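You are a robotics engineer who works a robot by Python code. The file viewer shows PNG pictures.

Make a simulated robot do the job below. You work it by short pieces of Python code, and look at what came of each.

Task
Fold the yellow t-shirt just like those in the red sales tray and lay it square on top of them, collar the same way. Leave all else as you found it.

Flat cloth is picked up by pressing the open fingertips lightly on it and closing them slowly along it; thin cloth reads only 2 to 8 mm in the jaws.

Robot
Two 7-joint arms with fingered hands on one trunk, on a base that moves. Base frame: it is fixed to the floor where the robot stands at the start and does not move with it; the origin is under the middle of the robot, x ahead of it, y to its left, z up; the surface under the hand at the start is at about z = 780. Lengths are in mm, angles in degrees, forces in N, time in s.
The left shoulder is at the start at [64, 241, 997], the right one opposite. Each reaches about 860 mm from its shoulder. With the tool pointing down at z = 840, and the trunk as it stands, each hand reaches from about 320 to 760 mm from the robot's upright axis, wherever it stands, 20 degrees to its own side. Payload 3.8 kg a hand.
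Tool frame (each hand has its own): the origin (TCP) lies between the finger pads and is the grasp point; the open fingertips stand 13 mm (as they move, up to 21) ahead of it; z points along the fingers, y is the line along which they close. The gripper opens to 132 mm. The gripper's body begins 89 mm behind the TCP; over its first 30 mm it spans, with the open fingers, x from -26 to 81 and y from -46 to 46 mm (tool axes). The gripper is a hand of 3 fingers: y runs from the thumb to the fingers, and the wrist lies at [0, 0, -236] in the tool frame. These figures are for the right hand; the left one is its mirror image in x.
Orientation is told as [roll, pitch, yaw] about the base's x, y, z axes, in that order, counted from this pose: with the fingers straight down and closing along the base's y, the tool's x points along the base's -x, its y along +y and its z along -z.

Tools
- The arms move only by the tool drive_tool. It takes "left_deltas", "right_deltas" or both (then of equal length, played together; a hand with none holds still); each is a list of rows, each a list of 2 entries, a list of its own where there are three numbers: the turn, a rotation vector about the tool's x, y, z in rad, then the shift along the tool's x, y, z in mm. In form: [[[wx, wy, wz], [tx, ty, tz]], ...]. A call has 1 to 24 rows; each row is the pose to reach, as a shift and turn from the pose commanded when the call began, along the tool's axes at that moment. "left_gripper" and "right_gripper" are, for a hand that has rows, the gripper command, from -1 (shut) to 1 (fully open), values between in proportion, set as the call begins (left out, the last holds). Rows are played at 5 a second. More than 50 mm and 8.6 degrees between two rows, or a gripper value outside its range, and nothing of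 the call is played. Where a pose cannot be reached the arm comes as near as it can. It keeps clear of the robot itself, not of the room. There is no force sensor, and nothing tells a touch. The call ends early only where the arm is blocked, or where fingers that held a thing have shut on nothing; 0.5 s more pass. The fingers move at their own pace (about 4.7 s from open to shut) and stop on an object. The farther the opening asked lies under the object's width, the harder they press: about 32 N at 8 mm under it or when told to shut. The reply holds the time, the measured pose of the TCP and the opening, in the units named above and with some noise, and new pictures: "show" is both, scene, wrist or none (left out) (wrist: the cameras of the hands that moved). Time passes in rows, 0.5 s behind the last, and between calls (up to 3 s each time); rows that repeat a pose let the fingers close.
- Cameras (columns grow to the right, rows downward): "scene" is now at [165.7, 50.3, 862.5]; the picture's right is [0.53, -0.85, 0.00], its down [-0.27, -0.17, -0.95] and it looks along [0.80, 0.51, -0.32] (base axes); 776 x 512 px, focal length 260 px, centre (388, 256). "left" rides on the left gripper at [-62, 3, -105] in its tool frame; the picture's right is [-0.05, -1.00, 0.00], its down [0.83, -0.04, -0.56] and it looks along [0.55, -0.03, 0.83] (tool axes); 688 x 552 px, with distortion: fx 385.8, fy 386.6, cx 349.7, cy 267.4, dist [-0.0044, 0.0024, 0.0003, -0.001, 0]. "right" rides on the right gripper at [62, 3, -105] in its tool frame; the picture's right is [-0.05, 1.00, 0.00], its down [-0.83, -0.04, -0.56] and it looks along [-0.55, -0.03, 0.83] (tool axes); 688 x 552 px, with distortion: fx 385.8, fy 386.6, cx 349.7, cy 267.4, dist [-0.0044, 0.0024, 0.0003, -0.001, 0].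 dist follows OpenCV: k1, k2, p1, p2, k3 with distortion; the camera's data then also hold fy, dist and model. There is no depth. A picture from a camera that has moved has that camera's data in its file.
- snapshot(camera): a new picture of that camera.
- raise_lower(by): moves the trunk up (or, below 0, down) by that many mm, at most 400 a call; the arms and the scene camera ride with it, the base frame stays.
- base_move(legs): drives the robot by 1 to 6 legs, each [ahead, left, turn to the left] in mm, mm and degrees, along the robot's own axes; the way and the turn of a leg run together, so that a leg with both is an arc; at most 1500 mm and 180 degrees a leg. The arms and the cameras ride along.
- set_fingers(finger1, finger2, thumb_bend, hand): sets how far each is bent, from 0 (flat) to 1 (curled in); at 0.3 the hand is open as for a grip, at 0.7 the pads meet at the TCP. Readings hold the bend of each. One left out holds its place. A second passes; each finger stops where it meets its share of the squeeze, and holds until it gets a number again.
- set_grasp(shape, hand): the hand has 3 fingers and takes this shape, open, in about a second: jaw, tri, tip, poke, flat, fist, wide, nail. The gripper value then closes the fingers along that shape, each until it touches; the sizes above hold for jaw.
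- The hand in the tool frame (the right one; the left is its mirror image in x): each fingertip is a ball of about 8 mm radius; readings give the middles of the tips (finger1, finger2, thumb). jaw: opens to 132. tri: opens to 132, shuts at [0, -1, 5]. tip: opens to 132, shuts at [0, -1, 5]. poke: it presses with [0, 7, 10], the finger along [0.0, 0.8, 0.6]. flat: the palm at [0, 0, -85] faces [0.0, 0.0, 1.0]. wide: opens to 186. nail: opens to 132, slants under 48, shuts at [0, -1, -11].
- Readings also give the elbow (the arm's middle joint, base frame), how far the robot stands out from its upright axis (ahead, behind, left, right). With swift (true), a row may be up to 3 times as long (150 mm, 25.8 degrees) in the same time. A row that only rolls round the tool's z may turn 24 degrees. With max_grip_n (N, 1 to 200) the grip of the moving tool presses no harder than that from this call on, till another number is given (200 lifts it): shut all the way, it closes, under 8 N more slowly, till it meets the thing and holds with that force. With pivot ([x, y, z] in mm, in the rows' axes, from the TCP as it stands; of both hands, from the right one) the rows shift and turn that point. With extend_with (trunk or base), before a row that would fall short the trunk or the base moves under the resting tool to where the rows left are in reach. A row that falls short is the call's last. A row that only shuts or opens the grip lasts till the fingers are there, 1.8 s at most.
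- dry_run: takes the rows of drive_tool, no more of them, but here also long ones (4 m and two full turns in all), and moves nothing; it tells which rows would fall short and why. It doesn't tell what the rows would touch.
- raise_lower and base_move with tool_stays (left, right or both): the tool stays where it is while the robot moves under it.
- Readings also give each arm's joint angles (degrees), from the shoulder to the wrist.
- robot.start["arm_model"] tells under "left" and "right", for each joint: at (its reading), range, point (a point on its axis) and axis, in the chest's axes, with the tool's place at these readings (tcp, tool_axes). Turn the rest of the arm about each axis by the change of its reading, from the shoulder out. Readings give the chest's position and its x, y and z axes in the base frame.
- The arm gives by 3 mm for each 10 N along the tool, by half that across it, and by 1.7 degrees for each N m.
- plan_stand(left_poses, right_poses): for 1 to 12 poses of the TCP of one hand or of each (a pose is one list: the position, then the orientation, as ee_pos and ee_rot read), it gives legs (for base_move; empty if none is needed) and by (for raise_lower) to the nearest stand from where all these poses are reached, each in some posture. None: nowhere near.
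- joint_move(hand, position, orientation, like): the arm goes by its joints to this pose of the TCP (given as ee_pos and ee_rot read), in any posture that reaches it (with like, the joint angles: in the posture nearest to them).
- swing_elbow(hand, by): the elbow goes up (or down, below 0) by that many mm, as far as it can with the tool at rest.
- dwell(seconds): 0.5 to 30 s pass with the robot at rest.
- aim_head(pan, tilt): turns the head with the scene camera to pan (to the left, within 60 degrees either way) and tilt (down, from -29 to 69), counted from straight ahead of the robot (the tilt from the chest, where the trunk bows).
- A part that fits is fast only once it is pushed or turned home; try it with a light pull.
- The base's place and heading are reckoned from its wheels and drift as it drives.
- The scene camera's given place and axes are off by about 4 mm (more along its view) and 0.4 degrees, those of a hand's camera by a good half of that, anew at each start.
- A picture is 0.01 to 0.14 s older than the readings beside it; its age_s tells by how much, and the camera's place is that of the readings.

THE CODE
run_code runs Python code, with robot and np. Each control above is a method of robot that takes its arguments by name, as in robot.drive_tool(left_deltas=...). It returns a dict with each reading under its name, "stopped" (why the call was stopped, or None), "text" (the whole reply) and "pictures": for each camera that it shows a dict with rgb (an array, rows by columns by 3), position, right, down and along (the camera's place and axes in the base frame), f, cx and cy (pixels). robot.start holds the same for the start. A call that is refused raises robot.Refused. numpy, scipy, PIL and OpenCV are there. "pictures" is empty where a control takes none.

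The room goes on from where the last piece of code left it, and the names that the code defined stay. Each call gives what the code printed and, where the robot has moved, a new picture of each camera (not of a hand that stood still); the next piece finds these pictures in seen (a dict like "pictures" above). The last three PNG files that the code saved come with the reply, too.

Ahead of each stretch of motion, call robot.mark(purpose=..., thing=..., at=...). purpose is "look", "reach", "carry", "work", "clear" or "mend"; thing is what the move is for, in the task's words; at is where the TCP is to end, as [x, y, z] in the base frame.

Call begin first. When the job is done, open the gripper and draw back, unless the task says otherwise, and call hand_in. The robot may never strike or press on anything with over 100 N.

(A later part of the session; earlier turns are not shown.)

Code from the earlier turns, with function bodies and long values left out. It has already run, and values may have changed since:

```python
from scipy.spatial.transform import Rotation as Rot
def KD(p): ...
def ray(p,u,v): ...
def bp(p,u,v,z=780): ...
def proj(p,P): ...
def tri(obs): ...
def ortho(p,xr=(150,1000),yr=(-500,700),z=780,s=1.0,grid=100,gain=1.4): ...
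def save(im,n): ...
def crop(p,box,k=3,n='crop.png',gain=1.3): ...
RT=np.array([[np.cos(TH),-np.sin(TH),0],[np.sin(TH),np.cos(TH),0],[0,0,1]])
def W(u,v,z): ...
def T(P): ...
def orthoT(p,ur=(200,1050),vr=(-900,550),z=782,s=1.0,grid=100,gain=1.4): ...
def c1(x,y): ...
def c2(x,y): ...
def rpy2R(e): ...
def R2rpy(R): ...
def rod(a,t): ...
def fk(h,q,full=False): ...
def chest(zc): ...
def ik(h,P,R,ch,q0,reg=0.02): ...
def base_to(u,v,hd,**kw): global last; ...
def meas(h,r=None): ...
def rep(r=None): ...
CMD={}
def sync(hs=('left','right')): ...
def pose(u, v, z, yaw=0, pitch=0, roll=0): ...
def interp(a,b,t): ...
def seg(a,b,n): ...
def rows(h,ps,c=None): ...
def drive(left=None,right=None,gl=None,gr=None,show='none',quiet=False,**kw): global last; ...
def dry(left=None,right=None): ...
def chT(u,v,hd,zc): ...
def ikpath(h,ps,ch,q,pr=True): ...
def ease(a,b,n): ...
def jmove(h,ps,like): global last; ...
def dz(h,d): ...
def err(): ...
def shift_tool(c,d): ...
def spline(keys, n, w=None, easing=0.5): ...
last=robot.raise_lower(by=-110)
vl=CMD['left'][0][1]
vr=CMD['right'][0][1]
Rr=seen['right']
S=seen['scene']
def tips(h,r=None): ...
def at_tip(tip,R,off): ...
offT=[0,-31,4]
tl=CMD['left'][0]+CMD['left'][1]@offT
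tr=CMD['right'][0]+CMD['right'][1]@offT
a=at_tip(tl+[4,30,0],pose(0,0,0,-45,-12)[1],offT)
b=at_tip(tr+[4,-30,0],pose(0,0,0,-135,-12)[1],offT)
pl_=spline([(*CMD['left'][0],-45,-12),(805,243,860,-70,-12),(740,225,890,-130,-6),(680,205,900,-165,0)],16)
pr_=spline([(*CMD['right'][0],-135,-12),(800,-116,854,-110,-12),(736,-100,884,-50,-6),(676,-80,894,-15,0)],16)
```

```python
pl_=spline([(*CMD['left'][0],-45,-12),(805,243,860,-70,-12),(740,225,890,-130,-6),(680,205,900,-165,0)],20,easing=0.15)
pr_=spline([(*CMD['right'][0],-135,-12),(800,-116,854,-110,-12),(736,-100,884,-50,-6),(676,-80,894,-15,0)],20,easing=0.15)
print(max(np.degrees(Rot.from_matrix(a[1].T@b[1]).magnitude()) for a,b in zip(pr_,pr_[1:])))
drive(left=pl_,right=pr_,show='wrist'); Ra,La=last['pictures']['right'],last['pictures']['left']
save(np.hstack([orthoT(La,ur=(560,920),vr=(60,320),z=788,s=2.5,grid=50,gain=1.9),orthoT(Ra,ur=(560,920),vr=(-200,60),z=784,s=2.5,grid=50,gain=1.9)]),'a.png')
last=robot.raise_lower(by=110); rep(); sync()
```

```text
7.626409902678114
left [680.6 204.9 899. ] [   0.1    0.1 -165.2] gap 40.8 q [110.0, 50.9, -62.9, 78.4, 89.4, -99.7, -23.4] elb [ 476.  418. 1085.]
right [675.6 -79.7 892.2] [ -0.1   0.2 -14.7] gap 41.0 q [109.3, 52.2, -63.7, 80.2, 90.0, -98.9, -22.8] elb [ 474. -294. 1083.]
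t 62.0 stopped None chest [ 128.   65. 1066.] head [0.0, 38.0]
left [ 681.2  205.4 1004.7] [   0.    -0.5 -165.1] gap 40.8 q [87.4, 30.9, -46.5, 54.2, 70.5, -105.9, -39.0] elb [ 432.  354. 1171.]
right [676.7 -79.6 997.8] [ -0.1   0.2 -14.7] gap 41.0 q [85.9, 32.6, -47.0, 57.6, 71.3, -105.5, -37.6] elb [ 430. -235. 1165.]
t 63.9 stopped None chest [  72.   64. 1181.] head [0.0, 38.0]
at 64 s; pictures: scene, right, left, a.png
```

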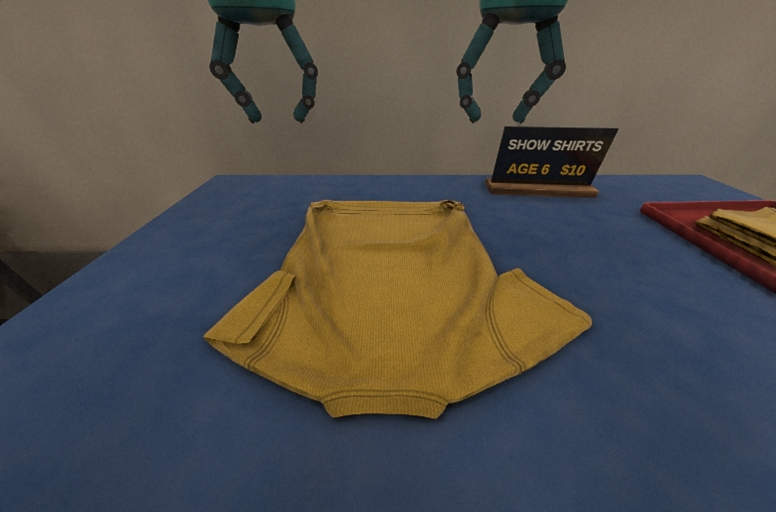

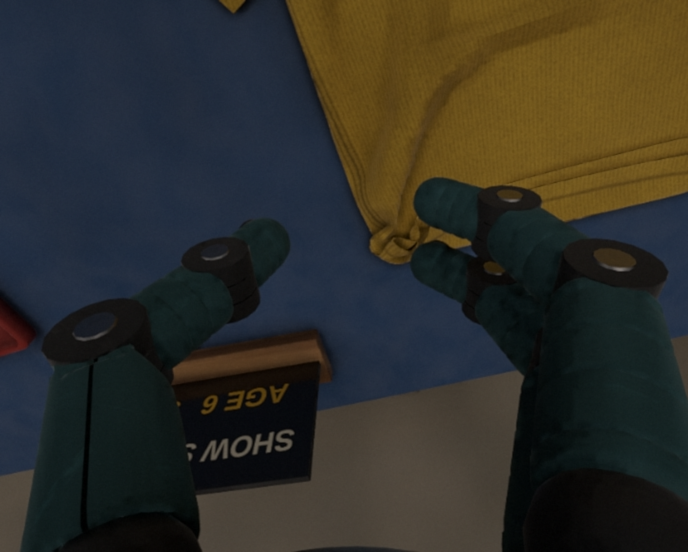

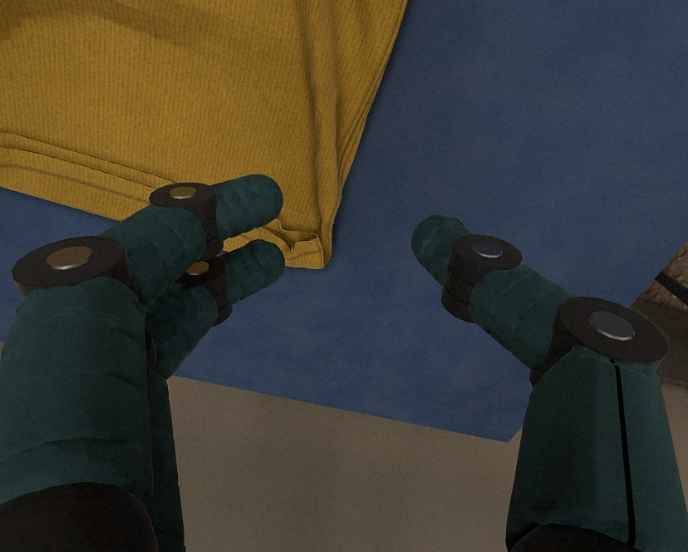

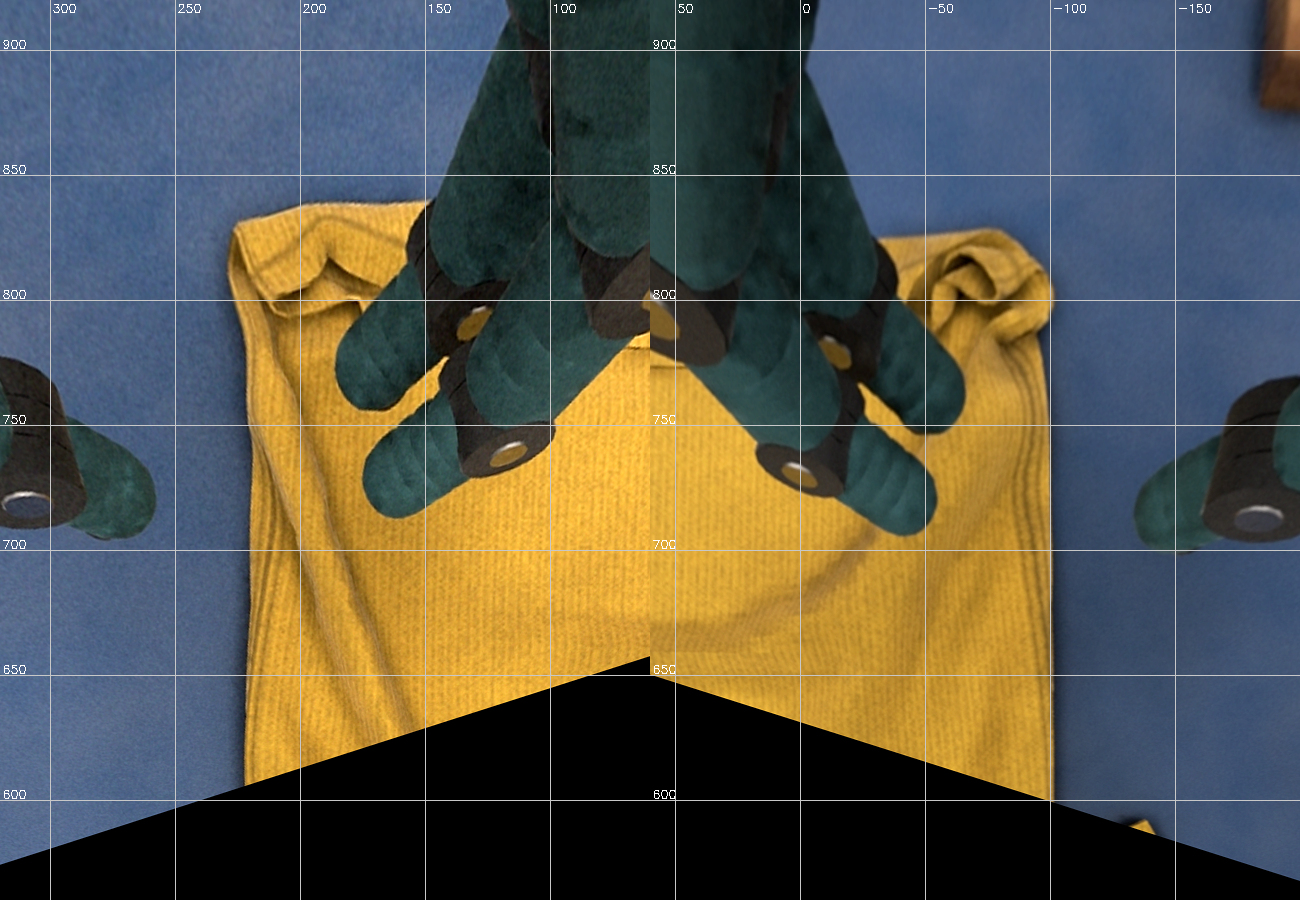

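```python
def avg(cam,n=4):
    ps=[robot.snapshot(camera=cam)['pictures'][cam] for i in range(n)]
    p=dict(ps[-1]); p['rgb']=np.mean([q['rgb'].astype(float) for q in ps],0).astype(np.uint8); return p
S=avg('scene'); 
save(orthoT(S,ur=(330,900),vr=(-240,360),z=783,s=2,grid=50,gain=1.6),'a.png')
crop(Ra,(250,200,520,420),4,'b.png',2.0); crop(La,(200,200,450,420),4,'c.png',2.0)
```

```text
at 64 s; pictures: a.png, b.png, c.png
```

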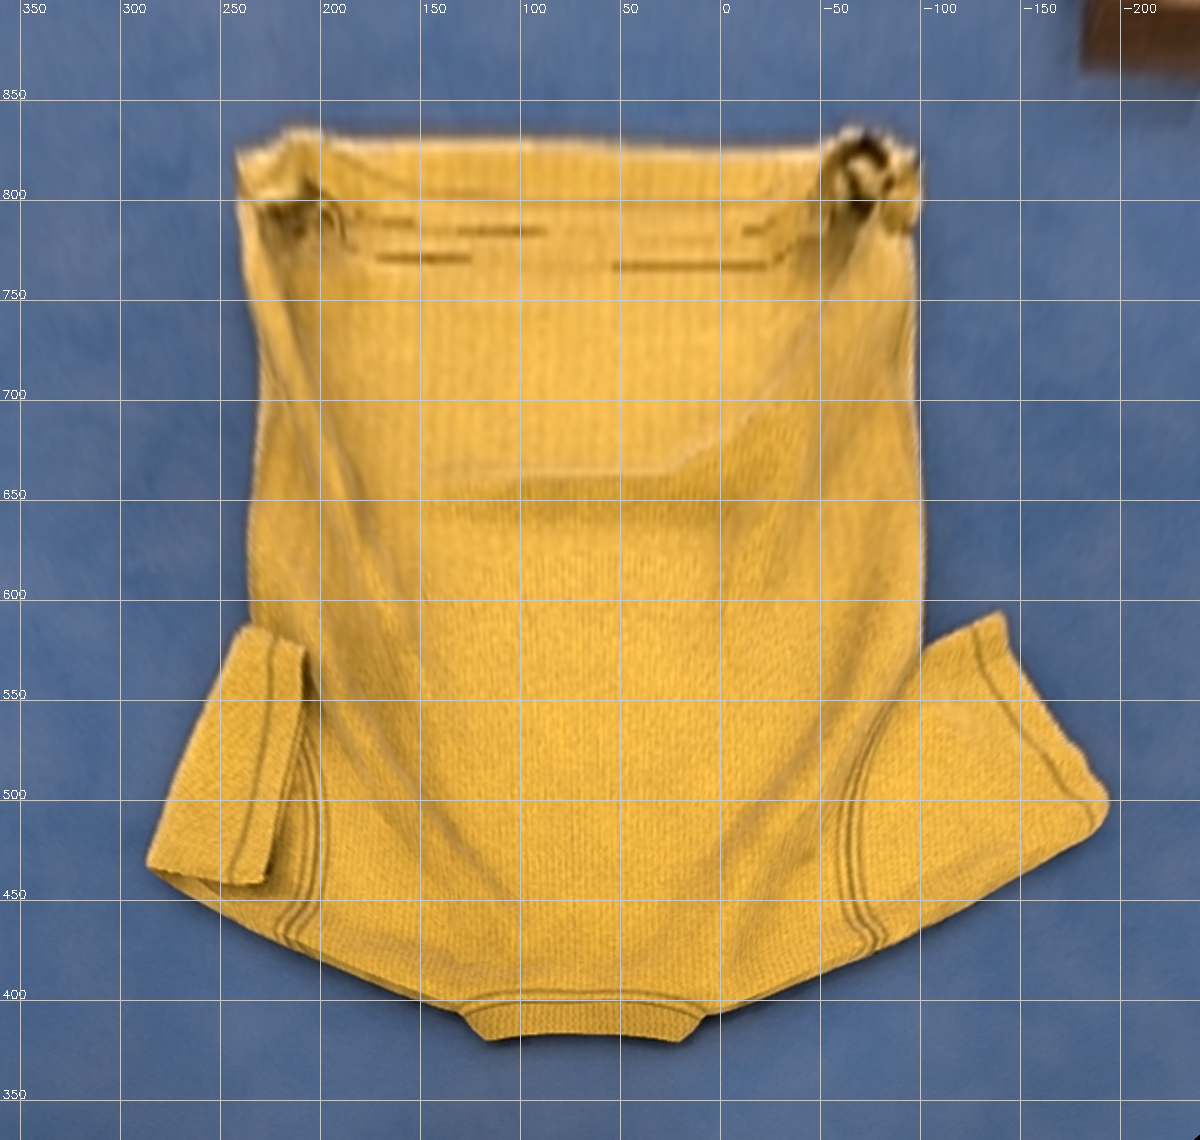

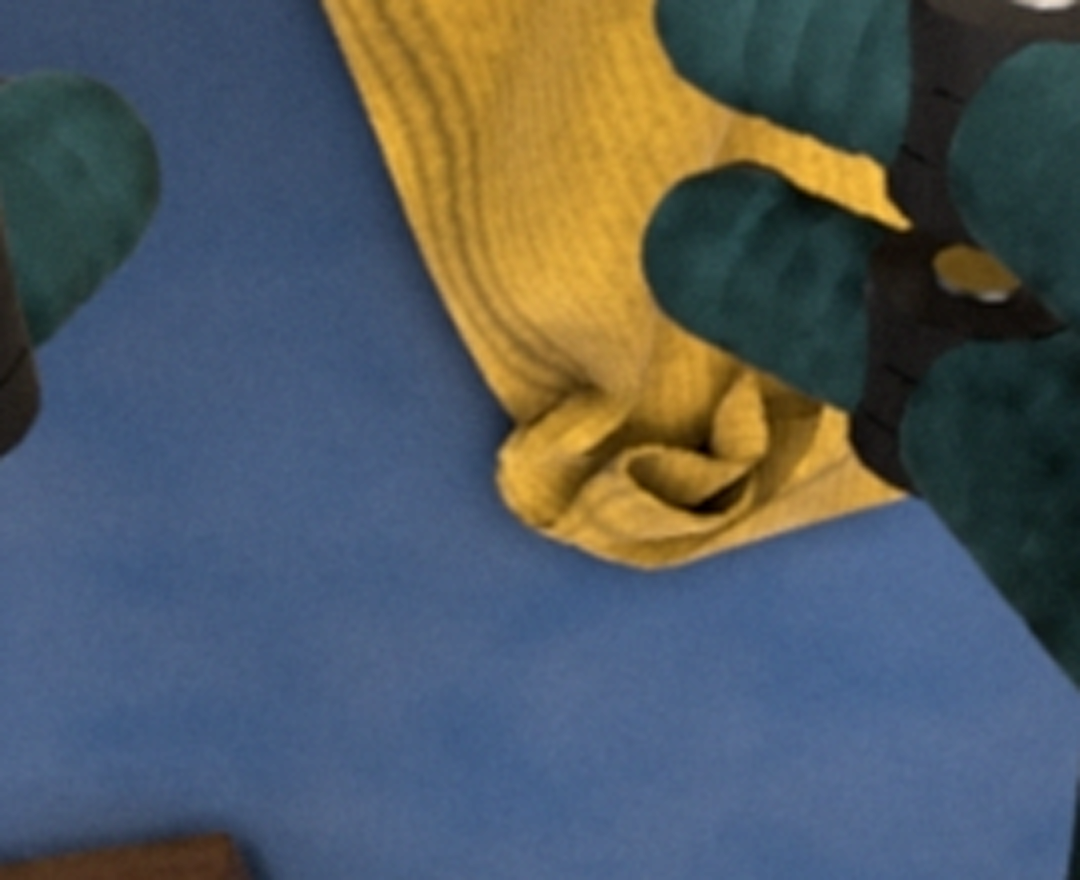

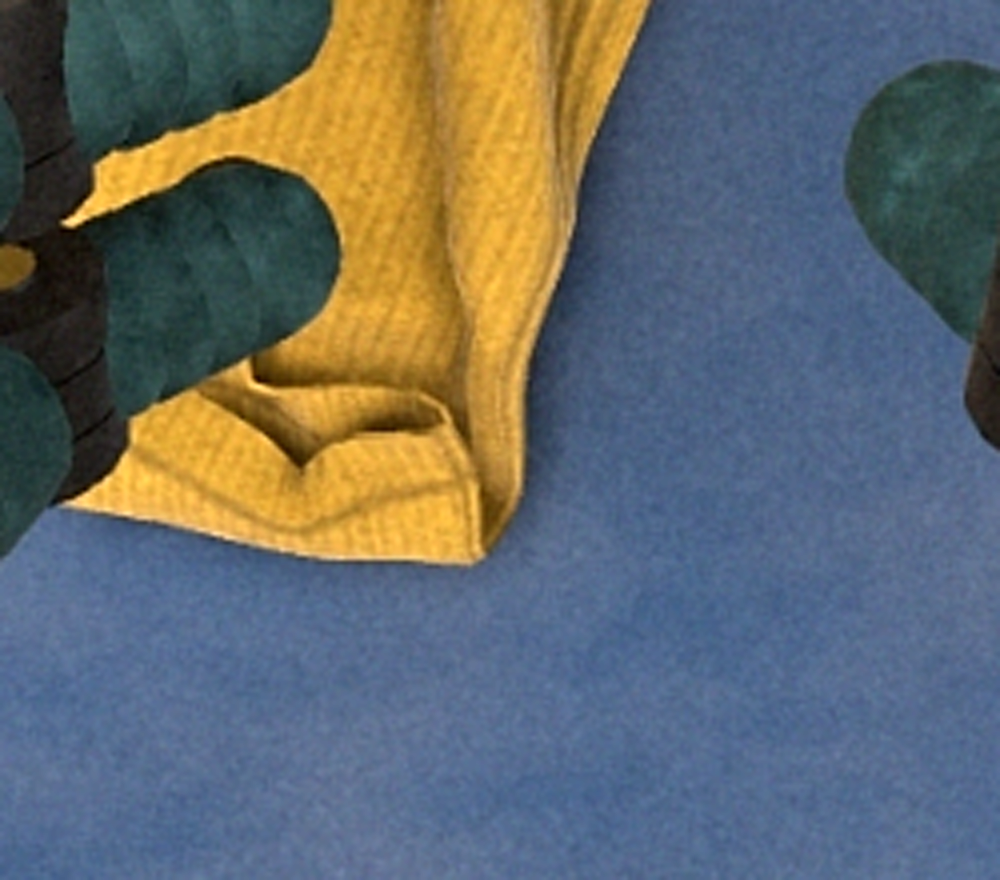

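```python
robot.mark(purpose="mend",thing="side seams of the yellow t-shirt, to let its doubled hem fall open",at=W(742,-65,796).tolist())
last=robot.raise_lower(by=-90); sync()
pl_=spline([(*CMD['left'][0],-165,0),(735,189,850,-177,0),(742,187,815,-180,0)],8)
pr_=spline([(*CMD['right'][0],-15,0),(733,-67,844,-3,0),(740,-65,809,0,0)],8)
drive(left=pl_,right=pr_,gl=44,gr=44,show='wrist'); err()
```

```text
left [741.8 187.  812.9] [ -0.3  -0.3 179.8] gap 44.0 q [100.2, 32.3, -55.4, 49.8, 71.8, -94.6, -54.3] elb [ 486.  337. 1037.]
right [740.3 -64.9 806.9] [-0.1 -0.3 -0.2] gap 44.3 q [97.1, 33.1, -51.1, 52.7, 68.0, -95.6, -53.8] elb [ 482. -217. 1024.]
t 67.7 stopped None chest [ 123.   65. 1088.] head [0.0, 38.0]
  left z 812.9 dev [-0.2  0.  -2.1] rot [ 0.3  0.3 -0.2] gap 44.0 [[-12.1, 30.1, 6.1], [12.3, 30.0, 4.9], [-0.3, -30.8, 4.4]]
  right z 806.9 dev [ 0.3  0.1 -2.1] rot [-0.1 -0.3 -0.2] gap 44.3 [[11.9, 30.6, 3.5], [-11.9, 30.1, 5.0], [0.0, -30.3, 4.2]]
at 68 s; pictures: scene, right, left
```

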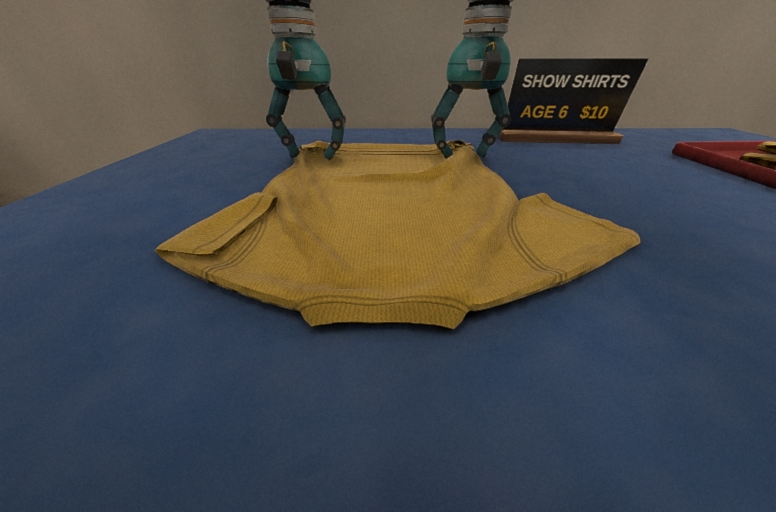

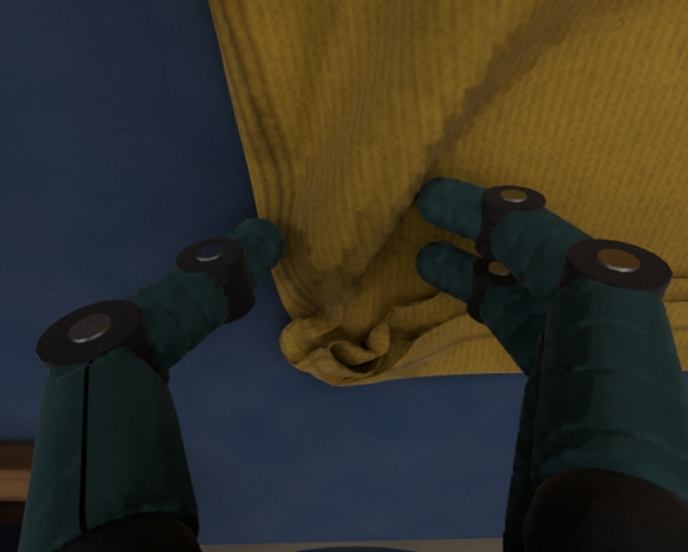

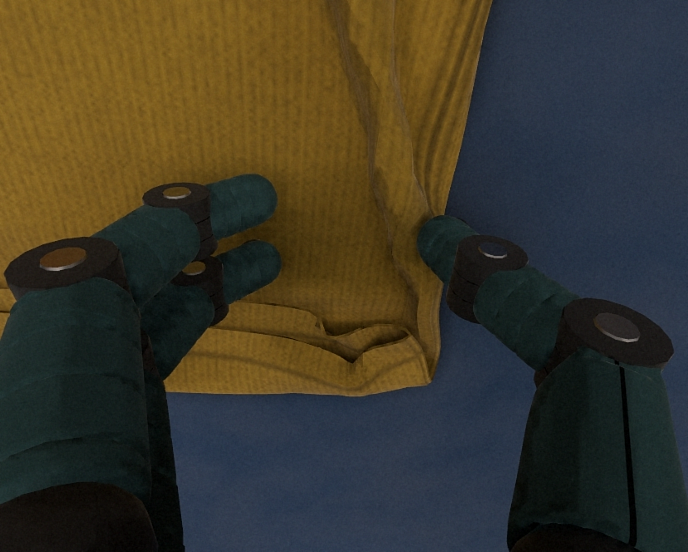

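```python
def press(hs,first,want=2.3,maxit=4,step=3.0):
    base={h:meas(h)[0][2]-CMD[h][0][2] for h in hs}
    d={h:-first[h] for h in hs}; n=3
    for i in range(maxit):
        drive(**{h:seg(CMD[h],dz(h,d[h]),n) for h in hs},quiet=True); n=1
        give={h:meas(h)[0][2]-CMD[h][0][2]-base[h] for h in hs}
        print({h:(round(meas(h)[0][2],1),round(give[h],1)) for h in hs})
        if all(want-1.0<give[h]<want+2 for h in hs): break
        d={h:(-step if give[h]<0.7 else give[h]-want) for h in hs}
def pinch(hs,follow,gap,show='both',**kw):
    n=int(np.ceil(gap/5.6)); a={}
    for h in hs:
        f=follow[h] if isinstance(follow,dict) else follow
        p=seg(CMD[h],shift_tool(CMD[h],[0,f,0]),n); a[h]=p+[p[-1]]*2
    drive(**a,gl=0 if 'left' in hs else None,gr=0 if 'right' in hs else None,quiet=True,show=show,**kw); err()
press(('left','right'),{'left':13,'right':13})
pinch(('left','right'),12,44)
```

```text
{'left': (np.float64(804.0), np.float64(4.1)), 'right': (np.float64(797.3), np.float64(3.4))}
  left z 804.7 dev [-0.1 -1.9  2.7] rot [-0.1 -0.2 -0.2] gap 0.0 [[-12.1, 10.8, 5.9], [11.9, 10.9, 5.4], [0.1, -7.8, 4.5]]
  right z 798.4 dev [0.  2.4 2.4] rot [ 0.4 -0.3 -0.1] gap 0.0 [[12.0, 11.6, 5.5], [-12.1, 10.0, 7.1], [0.1, -7.5, 5.4]]
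at 71 s; pictures: scene, right, left
```

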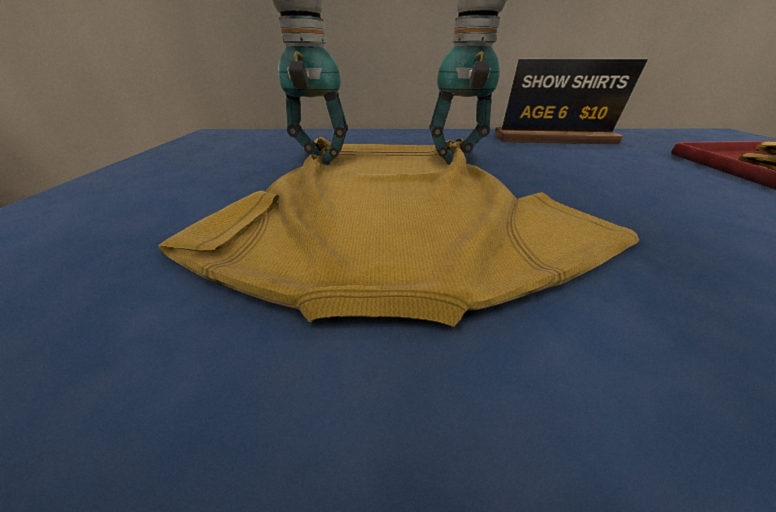

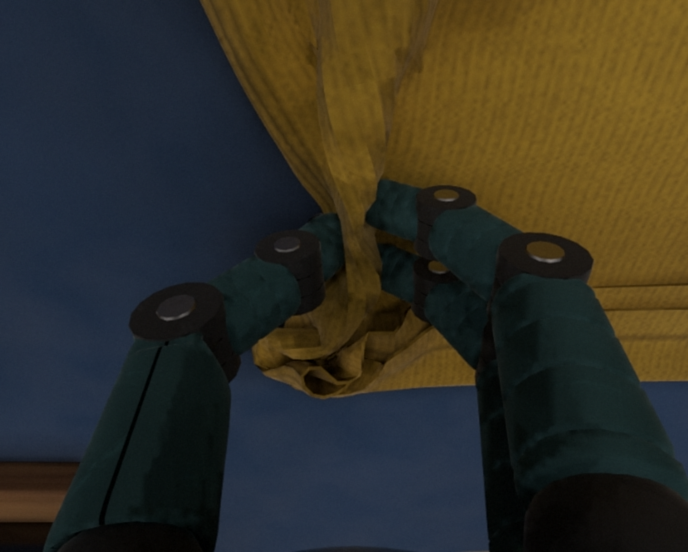

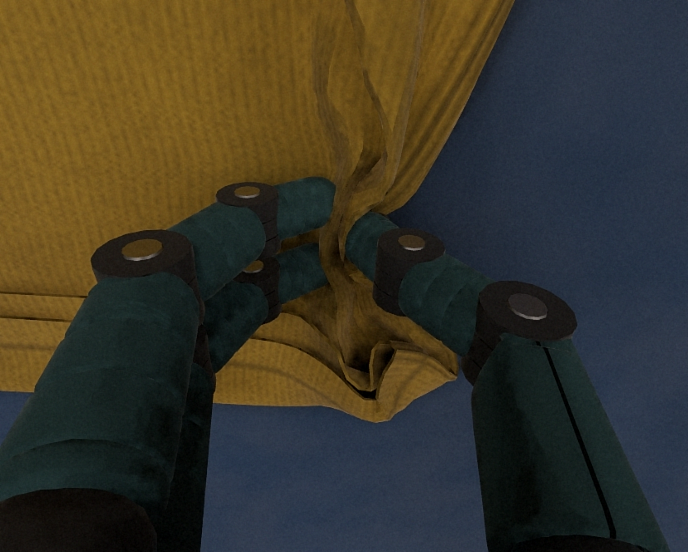

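```python
pl_=spline([(*CMD['left'][0],-180,0),(733,179,870,-180,3),(728,183,950,-180,8)],10)
pr_=spline([(*CMD['right'][0],0,0),(731,-57,864,0,3),(726,-61,944,0,8)],10)
drive(left=pl_+pl_[-1:]*2,right=pr_+pr_[-1:]*2); err()
```

```text
left [727.6 181.2 949.5] [ -0.1  -8.2 180. ] gap 0.0 q [115.3, 28.6, -51.6, 34.0, 75.7, -111.6, -60.5] elb [ 492.  293. 1119.]
right [725.5 -60.  943.1] [ 0.3  8.  -0.1] gap 0.0 q [112.0, 30.7, -47.2, 39.4, 72.9, -112.8, -58.7] elb [ 493. -181. 1105.]
t 74.5 stopped None chest [ 123.   65. 1088.] head [0.0, 38.0]
  left z 949.5 dev [-0.4 -1.8 -0.5] rot [ 0.1  0.2 -0. ] gap 0.0 [[-12.1, 10.8, 5.9], [11.9, 10.9, 5.4], [-0.7, -6.0, 5.0]]
  right z 943.1 dev [-0.5  1.  -0.9] rot [ 0.3 -0.  -0.1] gap 0.0 [[11.4, 8.6, 5.1], [-12.3, 9.9, 5.0], [-0.2, -5.1, 4.7]]
at 75 s; pictures: scene, right, left
```

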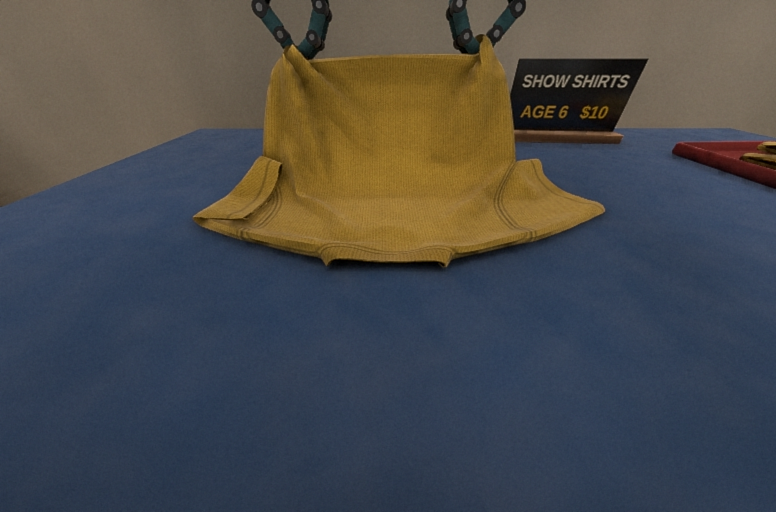

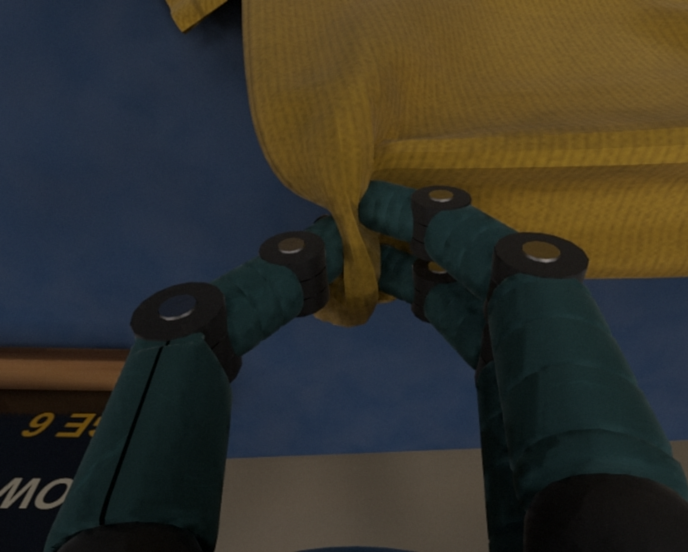

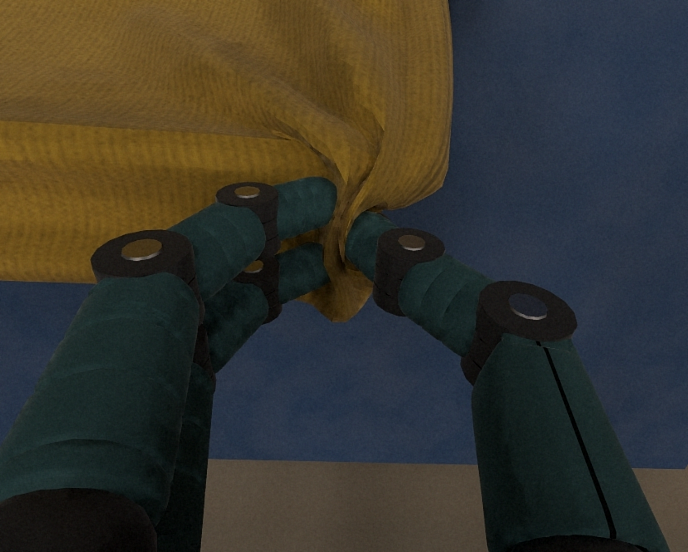

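```python
keys=[(726,944,8,0),(755,932,-4,2),(752,905,-12,3),(722,868,-14,3),(700,846,-14,3)]
pl_=spline([(u+2,183-d,z+6,-180,p) for u,z,p,d in keys],14)
pr_=spline([(u,-61+d,z,0,p) for u,z,p,d in keys],14)
drive(left=pl_,right=pr_,quiet=True); err()
```

```text
left z 851.0 dev [ 0.4 -0.7 -1. ] rot [0.1 0.2 0. ] gap 0.0 [[-12.1, 10.8, 5.9], [11.9, 10.9, 5.4], [-0.7, -6.0, 5.0]]
  right z 845.5 dev [ 0.8  0.5 -0.5] rot [ 0.2 -0.3 -0.2] gap 0.0 [[11.4, 8.6, 5.1], [-12.3, 9.9, 5.0], [-0.2, -5.1, 4.7]]
at 79 s; pictures: scene, right, left
```

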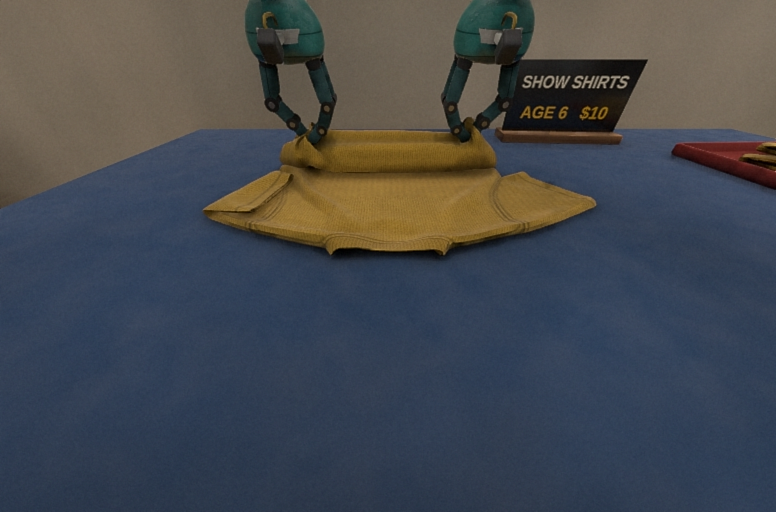

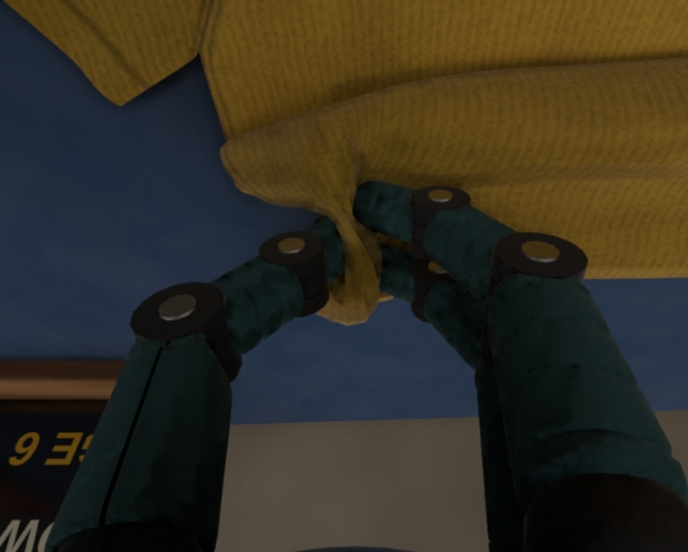

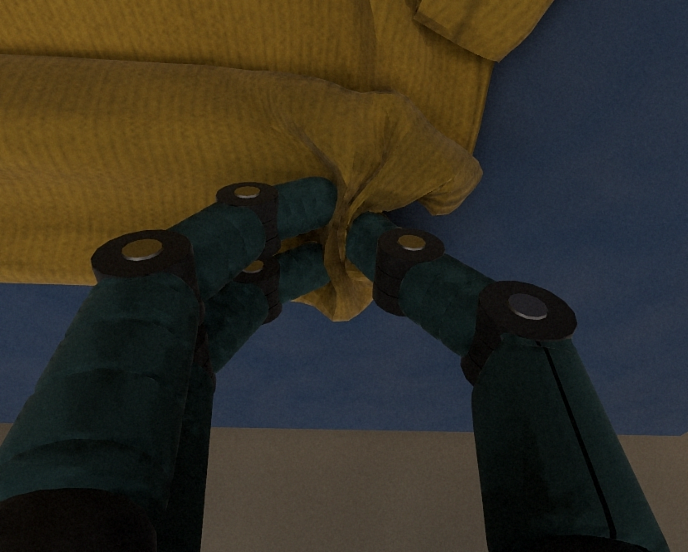

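```python
keys=[(700,846,-14,3),(672,820,-8,3)]
pl_=spline([(u+2,183-d,z+6,-180,p) for u,z,p,d in keys],5)
pr_=spline([(u,-61+d,z,0,p) for u,z,p,d in keys],5)
drive(left=pl_,right=pr_,quiet=True); err()
```

```text
left z 824.8 dev [ 0.4 -1.2 -1.2] rot [ 0.3  0.1 -0.1] gap 0.0 [[-12.1, 10.8, 5.9], [11.9, 10.9, 5.4], [-0.7, -6.0, 5.0]]
  right z 819.1 dev [ 1.   0.6 -0.9] rot [ 0.3 -0.5 -0.3] gap 0.0 [[11.4, 8.6, 5.1], [-12.3, 9.9, 5.0], [-0.2, -5.1, 4.7]]
at 80 s; pictures: scene, right, left
```

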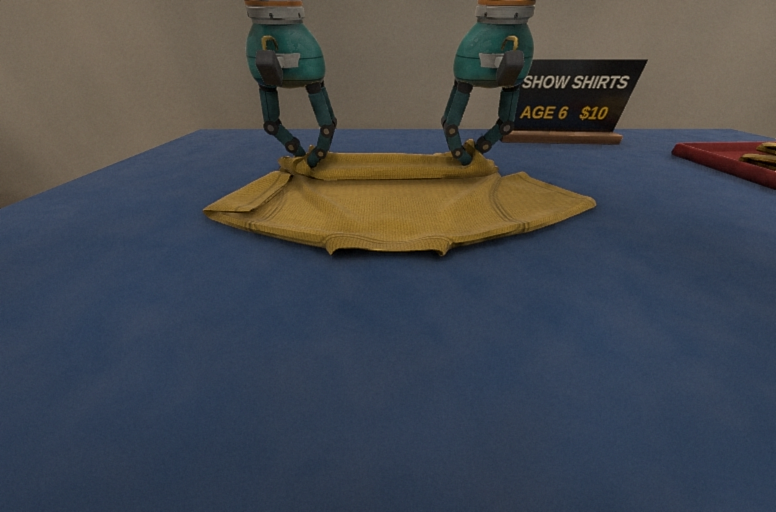

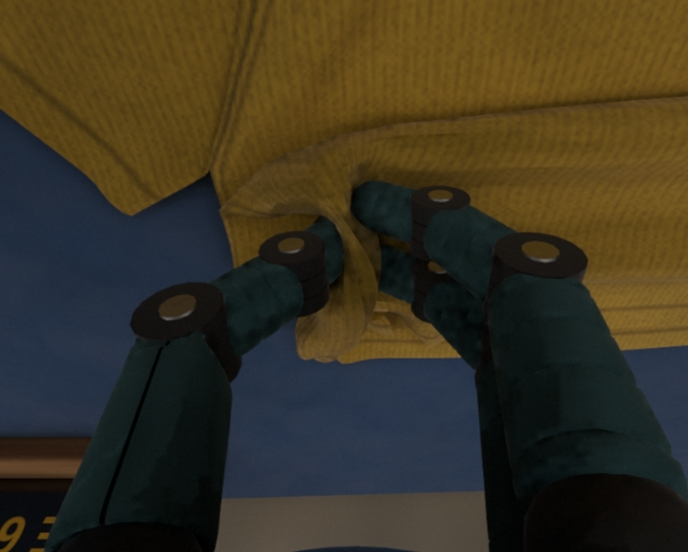

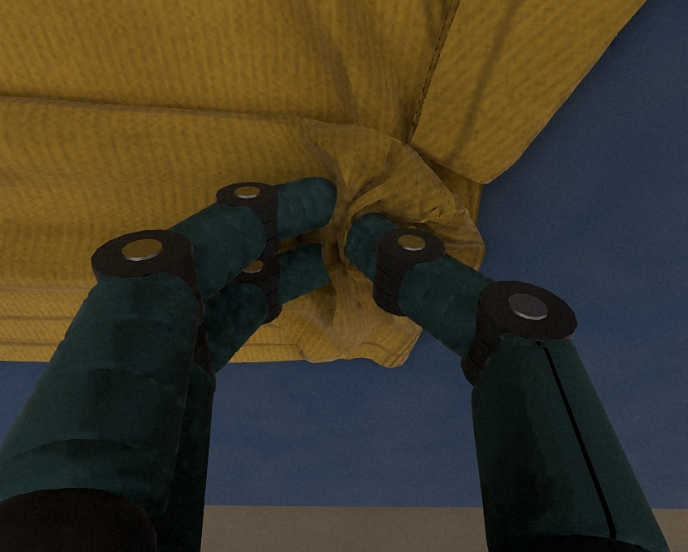

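```python
Rr=avg('right',3);Ll=avg('left',3)
crop(Rr,(270,250,688,390),3.4,'a.png',2.0); crop(Ll,(0,250,450,390),3.2,'b.png',2.0)
print(T(bp(Rr,400,359,786)),T(bp(Rr,660,347,786)),T(bp(Ll,20,360,792)),T(bp(Ll,400,367,792)))
```

```text
[781.37 -34.93 786.  ] [780.93 108.86 786.  ] [790.9   -2.69 792.  ] [786.39 211.39 792.  ]
at 80 s; pictures: a.png, b.png
```

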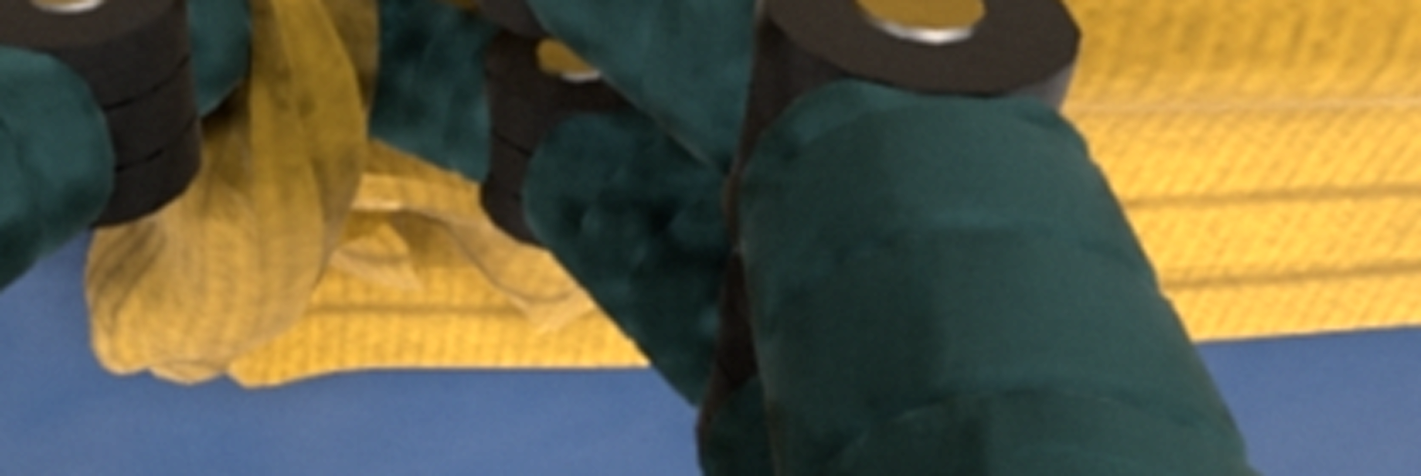

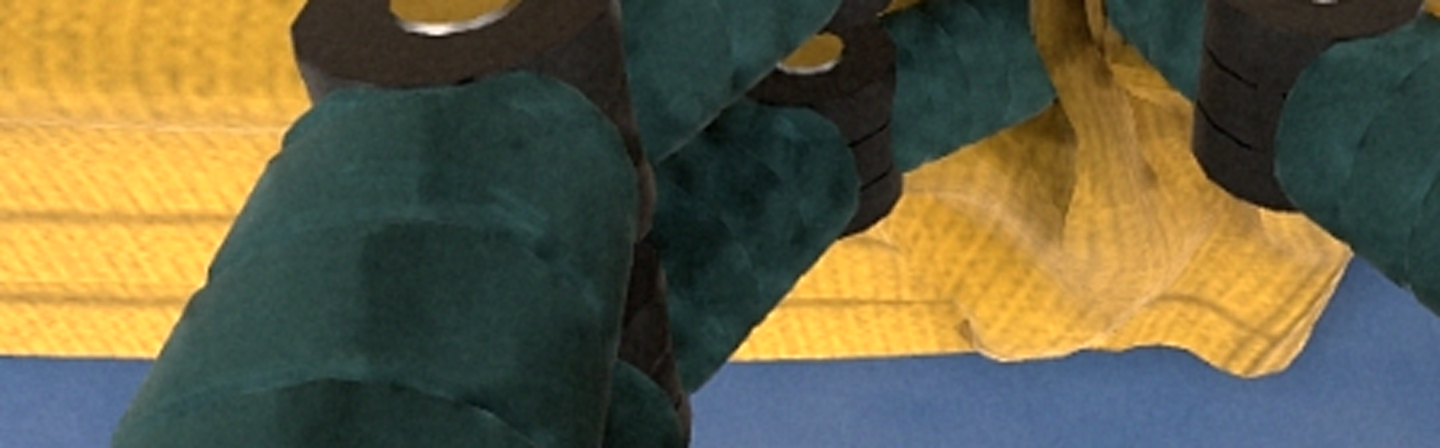

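```python
S=seen['scene']
for n,uv in (('neckL',(331,255)),('neckR',(444,255)),('shL',(249,232)),('shR',(531,231)),('slvR',(597,203)),('slvL',(204,210))): print(n,T(bp(S,*uv,784)).round())
robot.mark(purpose="clear",thing="side seams of the yellow t-shirt",at=W(670,-75,860).tolist())
a=shift_tool(CMD['left'],[0,-14,0]); b=shift_tool(CMD['right'],[0,-14,0])
drive(left=seg(CMD['left'],a,6),right=seg(CMD['right'],b,6),gl=38,gr=38,quiet=True)
robot.mark(purpose="reach",thing="shoulders of the yellow t-shirt",at=W(505,-45,850).tolist())
pl_=spline([(*CMD['left'][0],-180,-8),(660,196,885,-180,-5),(580,190,900,-170,0),(505,182,880,-160,0)],12)
pr_=spline([(*CMD['right'][0],0,-8),(658,-73,879,0,-5),(578,-60,894,-10,0),(503,-46,874,-20,0)],12)
drive(left=pl_,right=pr_)
```

```text
neckL [459. 118. 784.]
neckR [459.  14. 784.]
shL [498. 210. 784.]
shR [500. -84. 784.]
slvR [ 565. -194.  784.]
slvL [546. 284. 784.]
left [505.1 181.2 878.6] [  -0.3    0.2 -160. ] gap 37.8 q [98.0, 58.2, -59.8, 120.7, 90.6, -97.5, 13.8] elb [ 443.  470. 1077.]
right [502.8 -45.6 871.6] [  0.   -0.3 -20.1] gap 38.6 q [96.9, 57.2, -59.5, 121.2, 89.2, -97.6, 15.1] elb [ 447. -337. 1070.]
t 84.8 stopped None chest [ 123.   65. 1088.] head [0.0, 38.0]
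at 85 s; pictures: scene, right, left
```

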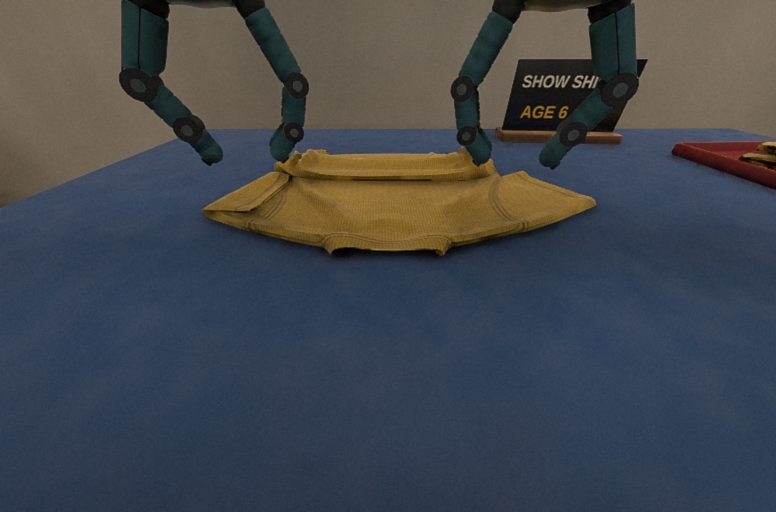

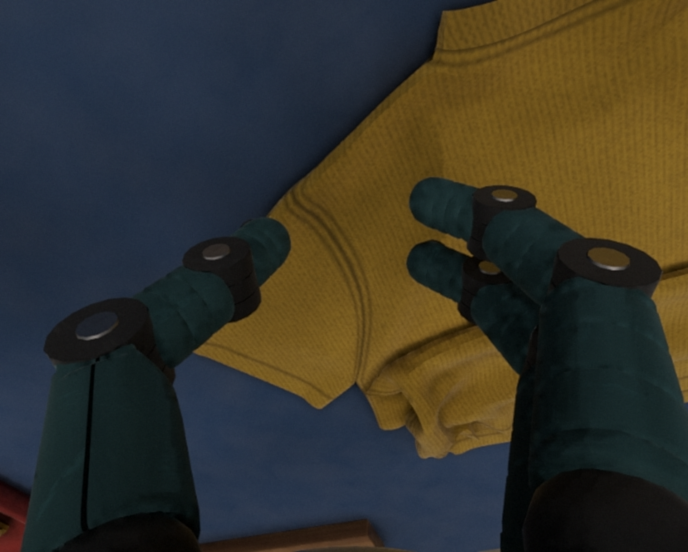

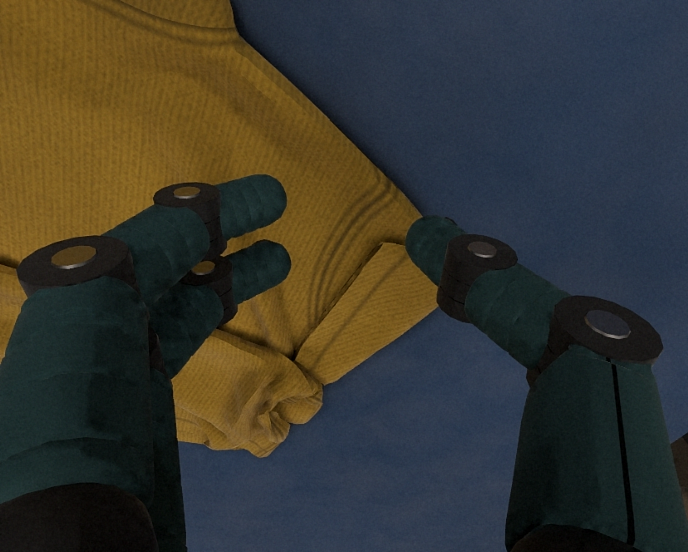

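```python
Rr=seen['right'];Ll=seen['left']
nR=T(bp(Rr,432,61,786)); sR=T(bp(Rr,289,190,786)); nL=T(bp(Ll,240,36,792)); sL=T(bp(Ll,397,186,792))
print(nR,sR,nL,sL,'cuff corner',T(bp(Ll,384,242,797)),T(bp(Ll,296,360,797)))
def shpt(n,s,sg):
    d=(s-n); d[2]=0; d/=np.linalg.norm(d); nn=np.array([abs(d[1]),-sg*abs(d[0]),0]); return s-d*32+nn*18
gR=shpt(nR,sR,-1); gL=shpt(nL,sL,1); print(gR,gL)
drive(left=ease(CMD['left'],pose(gL[0],gL[1],814,-198),8),right=ease(CMD['right'],pose(gR[0],gR[1],808,18),8),quiet=True,show='wrist'); err()
```

```text
[476.93   3.96 786.  ] [505.22 -81.27 786.  ] [475.29 116.64 792.  ] [509.41 208.44 792.  ] cuff corner [539.96 215.23 797.  ] [648.22 200.15 797.  ]
[512.22 -45.23 786.  ] [515.13 172.17 792.  ]
  left z 812.4 dev [ 0.  -0.6 -1.6] rot [ 0.3 -0.1  0.1] gap 37.8 [[-12.2, 27.1, 4.8], [12.5, 27.1, 5.1], [0.0, -28.5, 4.1]]
  right z 806.0 dev [ 0.6  0.3 -2. ] rot [ 0.2  0.2 -0.1] gap 38.6 [[12.1, 27.8, 5.2], [-12.4, 26.8, 5.7], [0.3, -28.4, 4.1]]
at 87 s; pictures: scene, right, left
```

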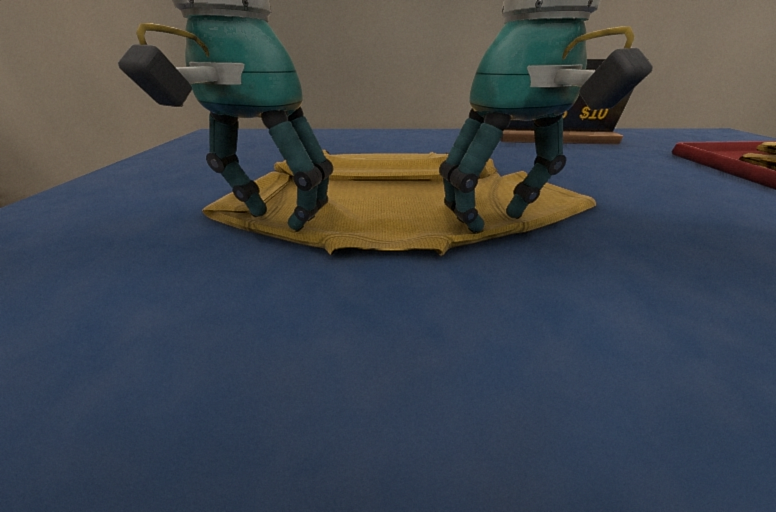

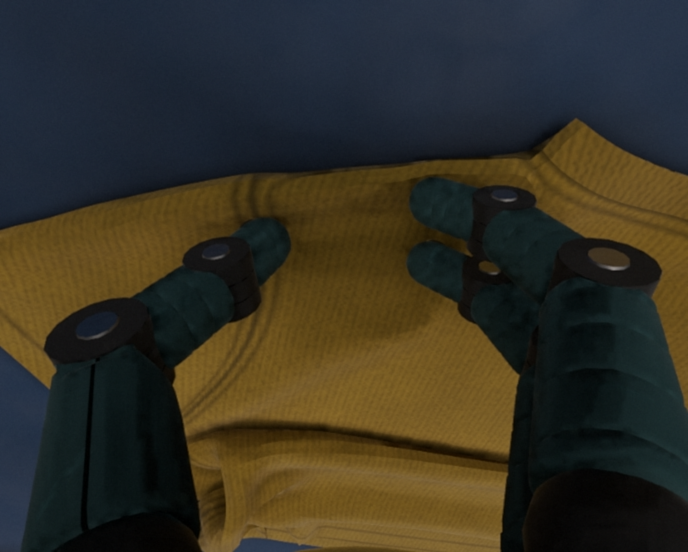

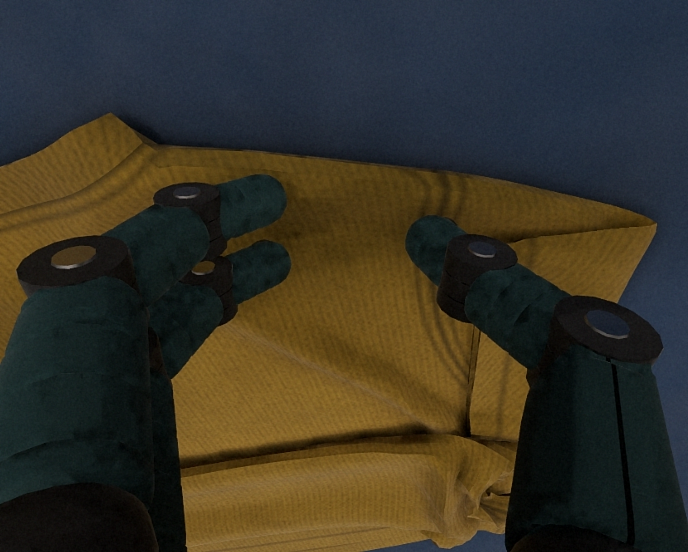

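```python
press(('left','right'),{'left':12.5,'right':12.5})
pinch(('left','right'),13,38,show='none')
robot.mark(purpose="mend",thing="pull the yellow t-shirt straight by its shoulders",at=W(340,-35,815).tolist())
l0=CMD['left'][0].copy(); r0=CMD['right'][0].copy()
pl_=spline([(*l0,-198,0),(l0[0]-8,l0[1]+2,822,-198,0),(l0[0]-55,l0[1]+3,830,-198,0)],8)
pr_=spline([(*r0,18,0),(r0[0]-8,r0[1]-2,816,18,0),(r0[0]-55,r0[1]-3,824,18,0)],8)
drive(left=pl_,right=pr_,quiet=True); err()
```

```text
{'left': (np.float64(801.2), np.float64(1.3)), 'right': (np.float64(796.1), np.float64(2.6))}
  left z 802.1 dev [-0.1 -1.7  0.6] rot [ 0.1 -0.1  0.2] gap 0.0 [[-11.5, 7.8, 5.9], [12.0, 6.6, 7.1], [-0.3, -8.8, 5.7]]
  right z 797.6 dev [0.8 2.6 2.1] rot [ 0.3 -0.4  0. ] gap 0.0 [[11.7, 6.6, 5.5], [-11.9, 6.8, 5.9], [0.1, -10.1, 4.6]]
  left z 828.7 dev [-0.2 -0.1 -1.3] rot [0.3 0.  0.2] gap 0.0 [[-11.7, 7.2, 6.0], [11.5, 5.9, 5.8], [0.3, -7.1, 5.4]]
  right z 822.2 dev [ 0.2  0.8 -1.8] rot [ 0.2 -0.2 -0.2] gap 0.0 [[11.5, 5.8, 4.7], [-11.6, 6.0, 6.3], [-0.2, -6.9, 3.8]]
at 92 s; pictures: scene, right, left
```

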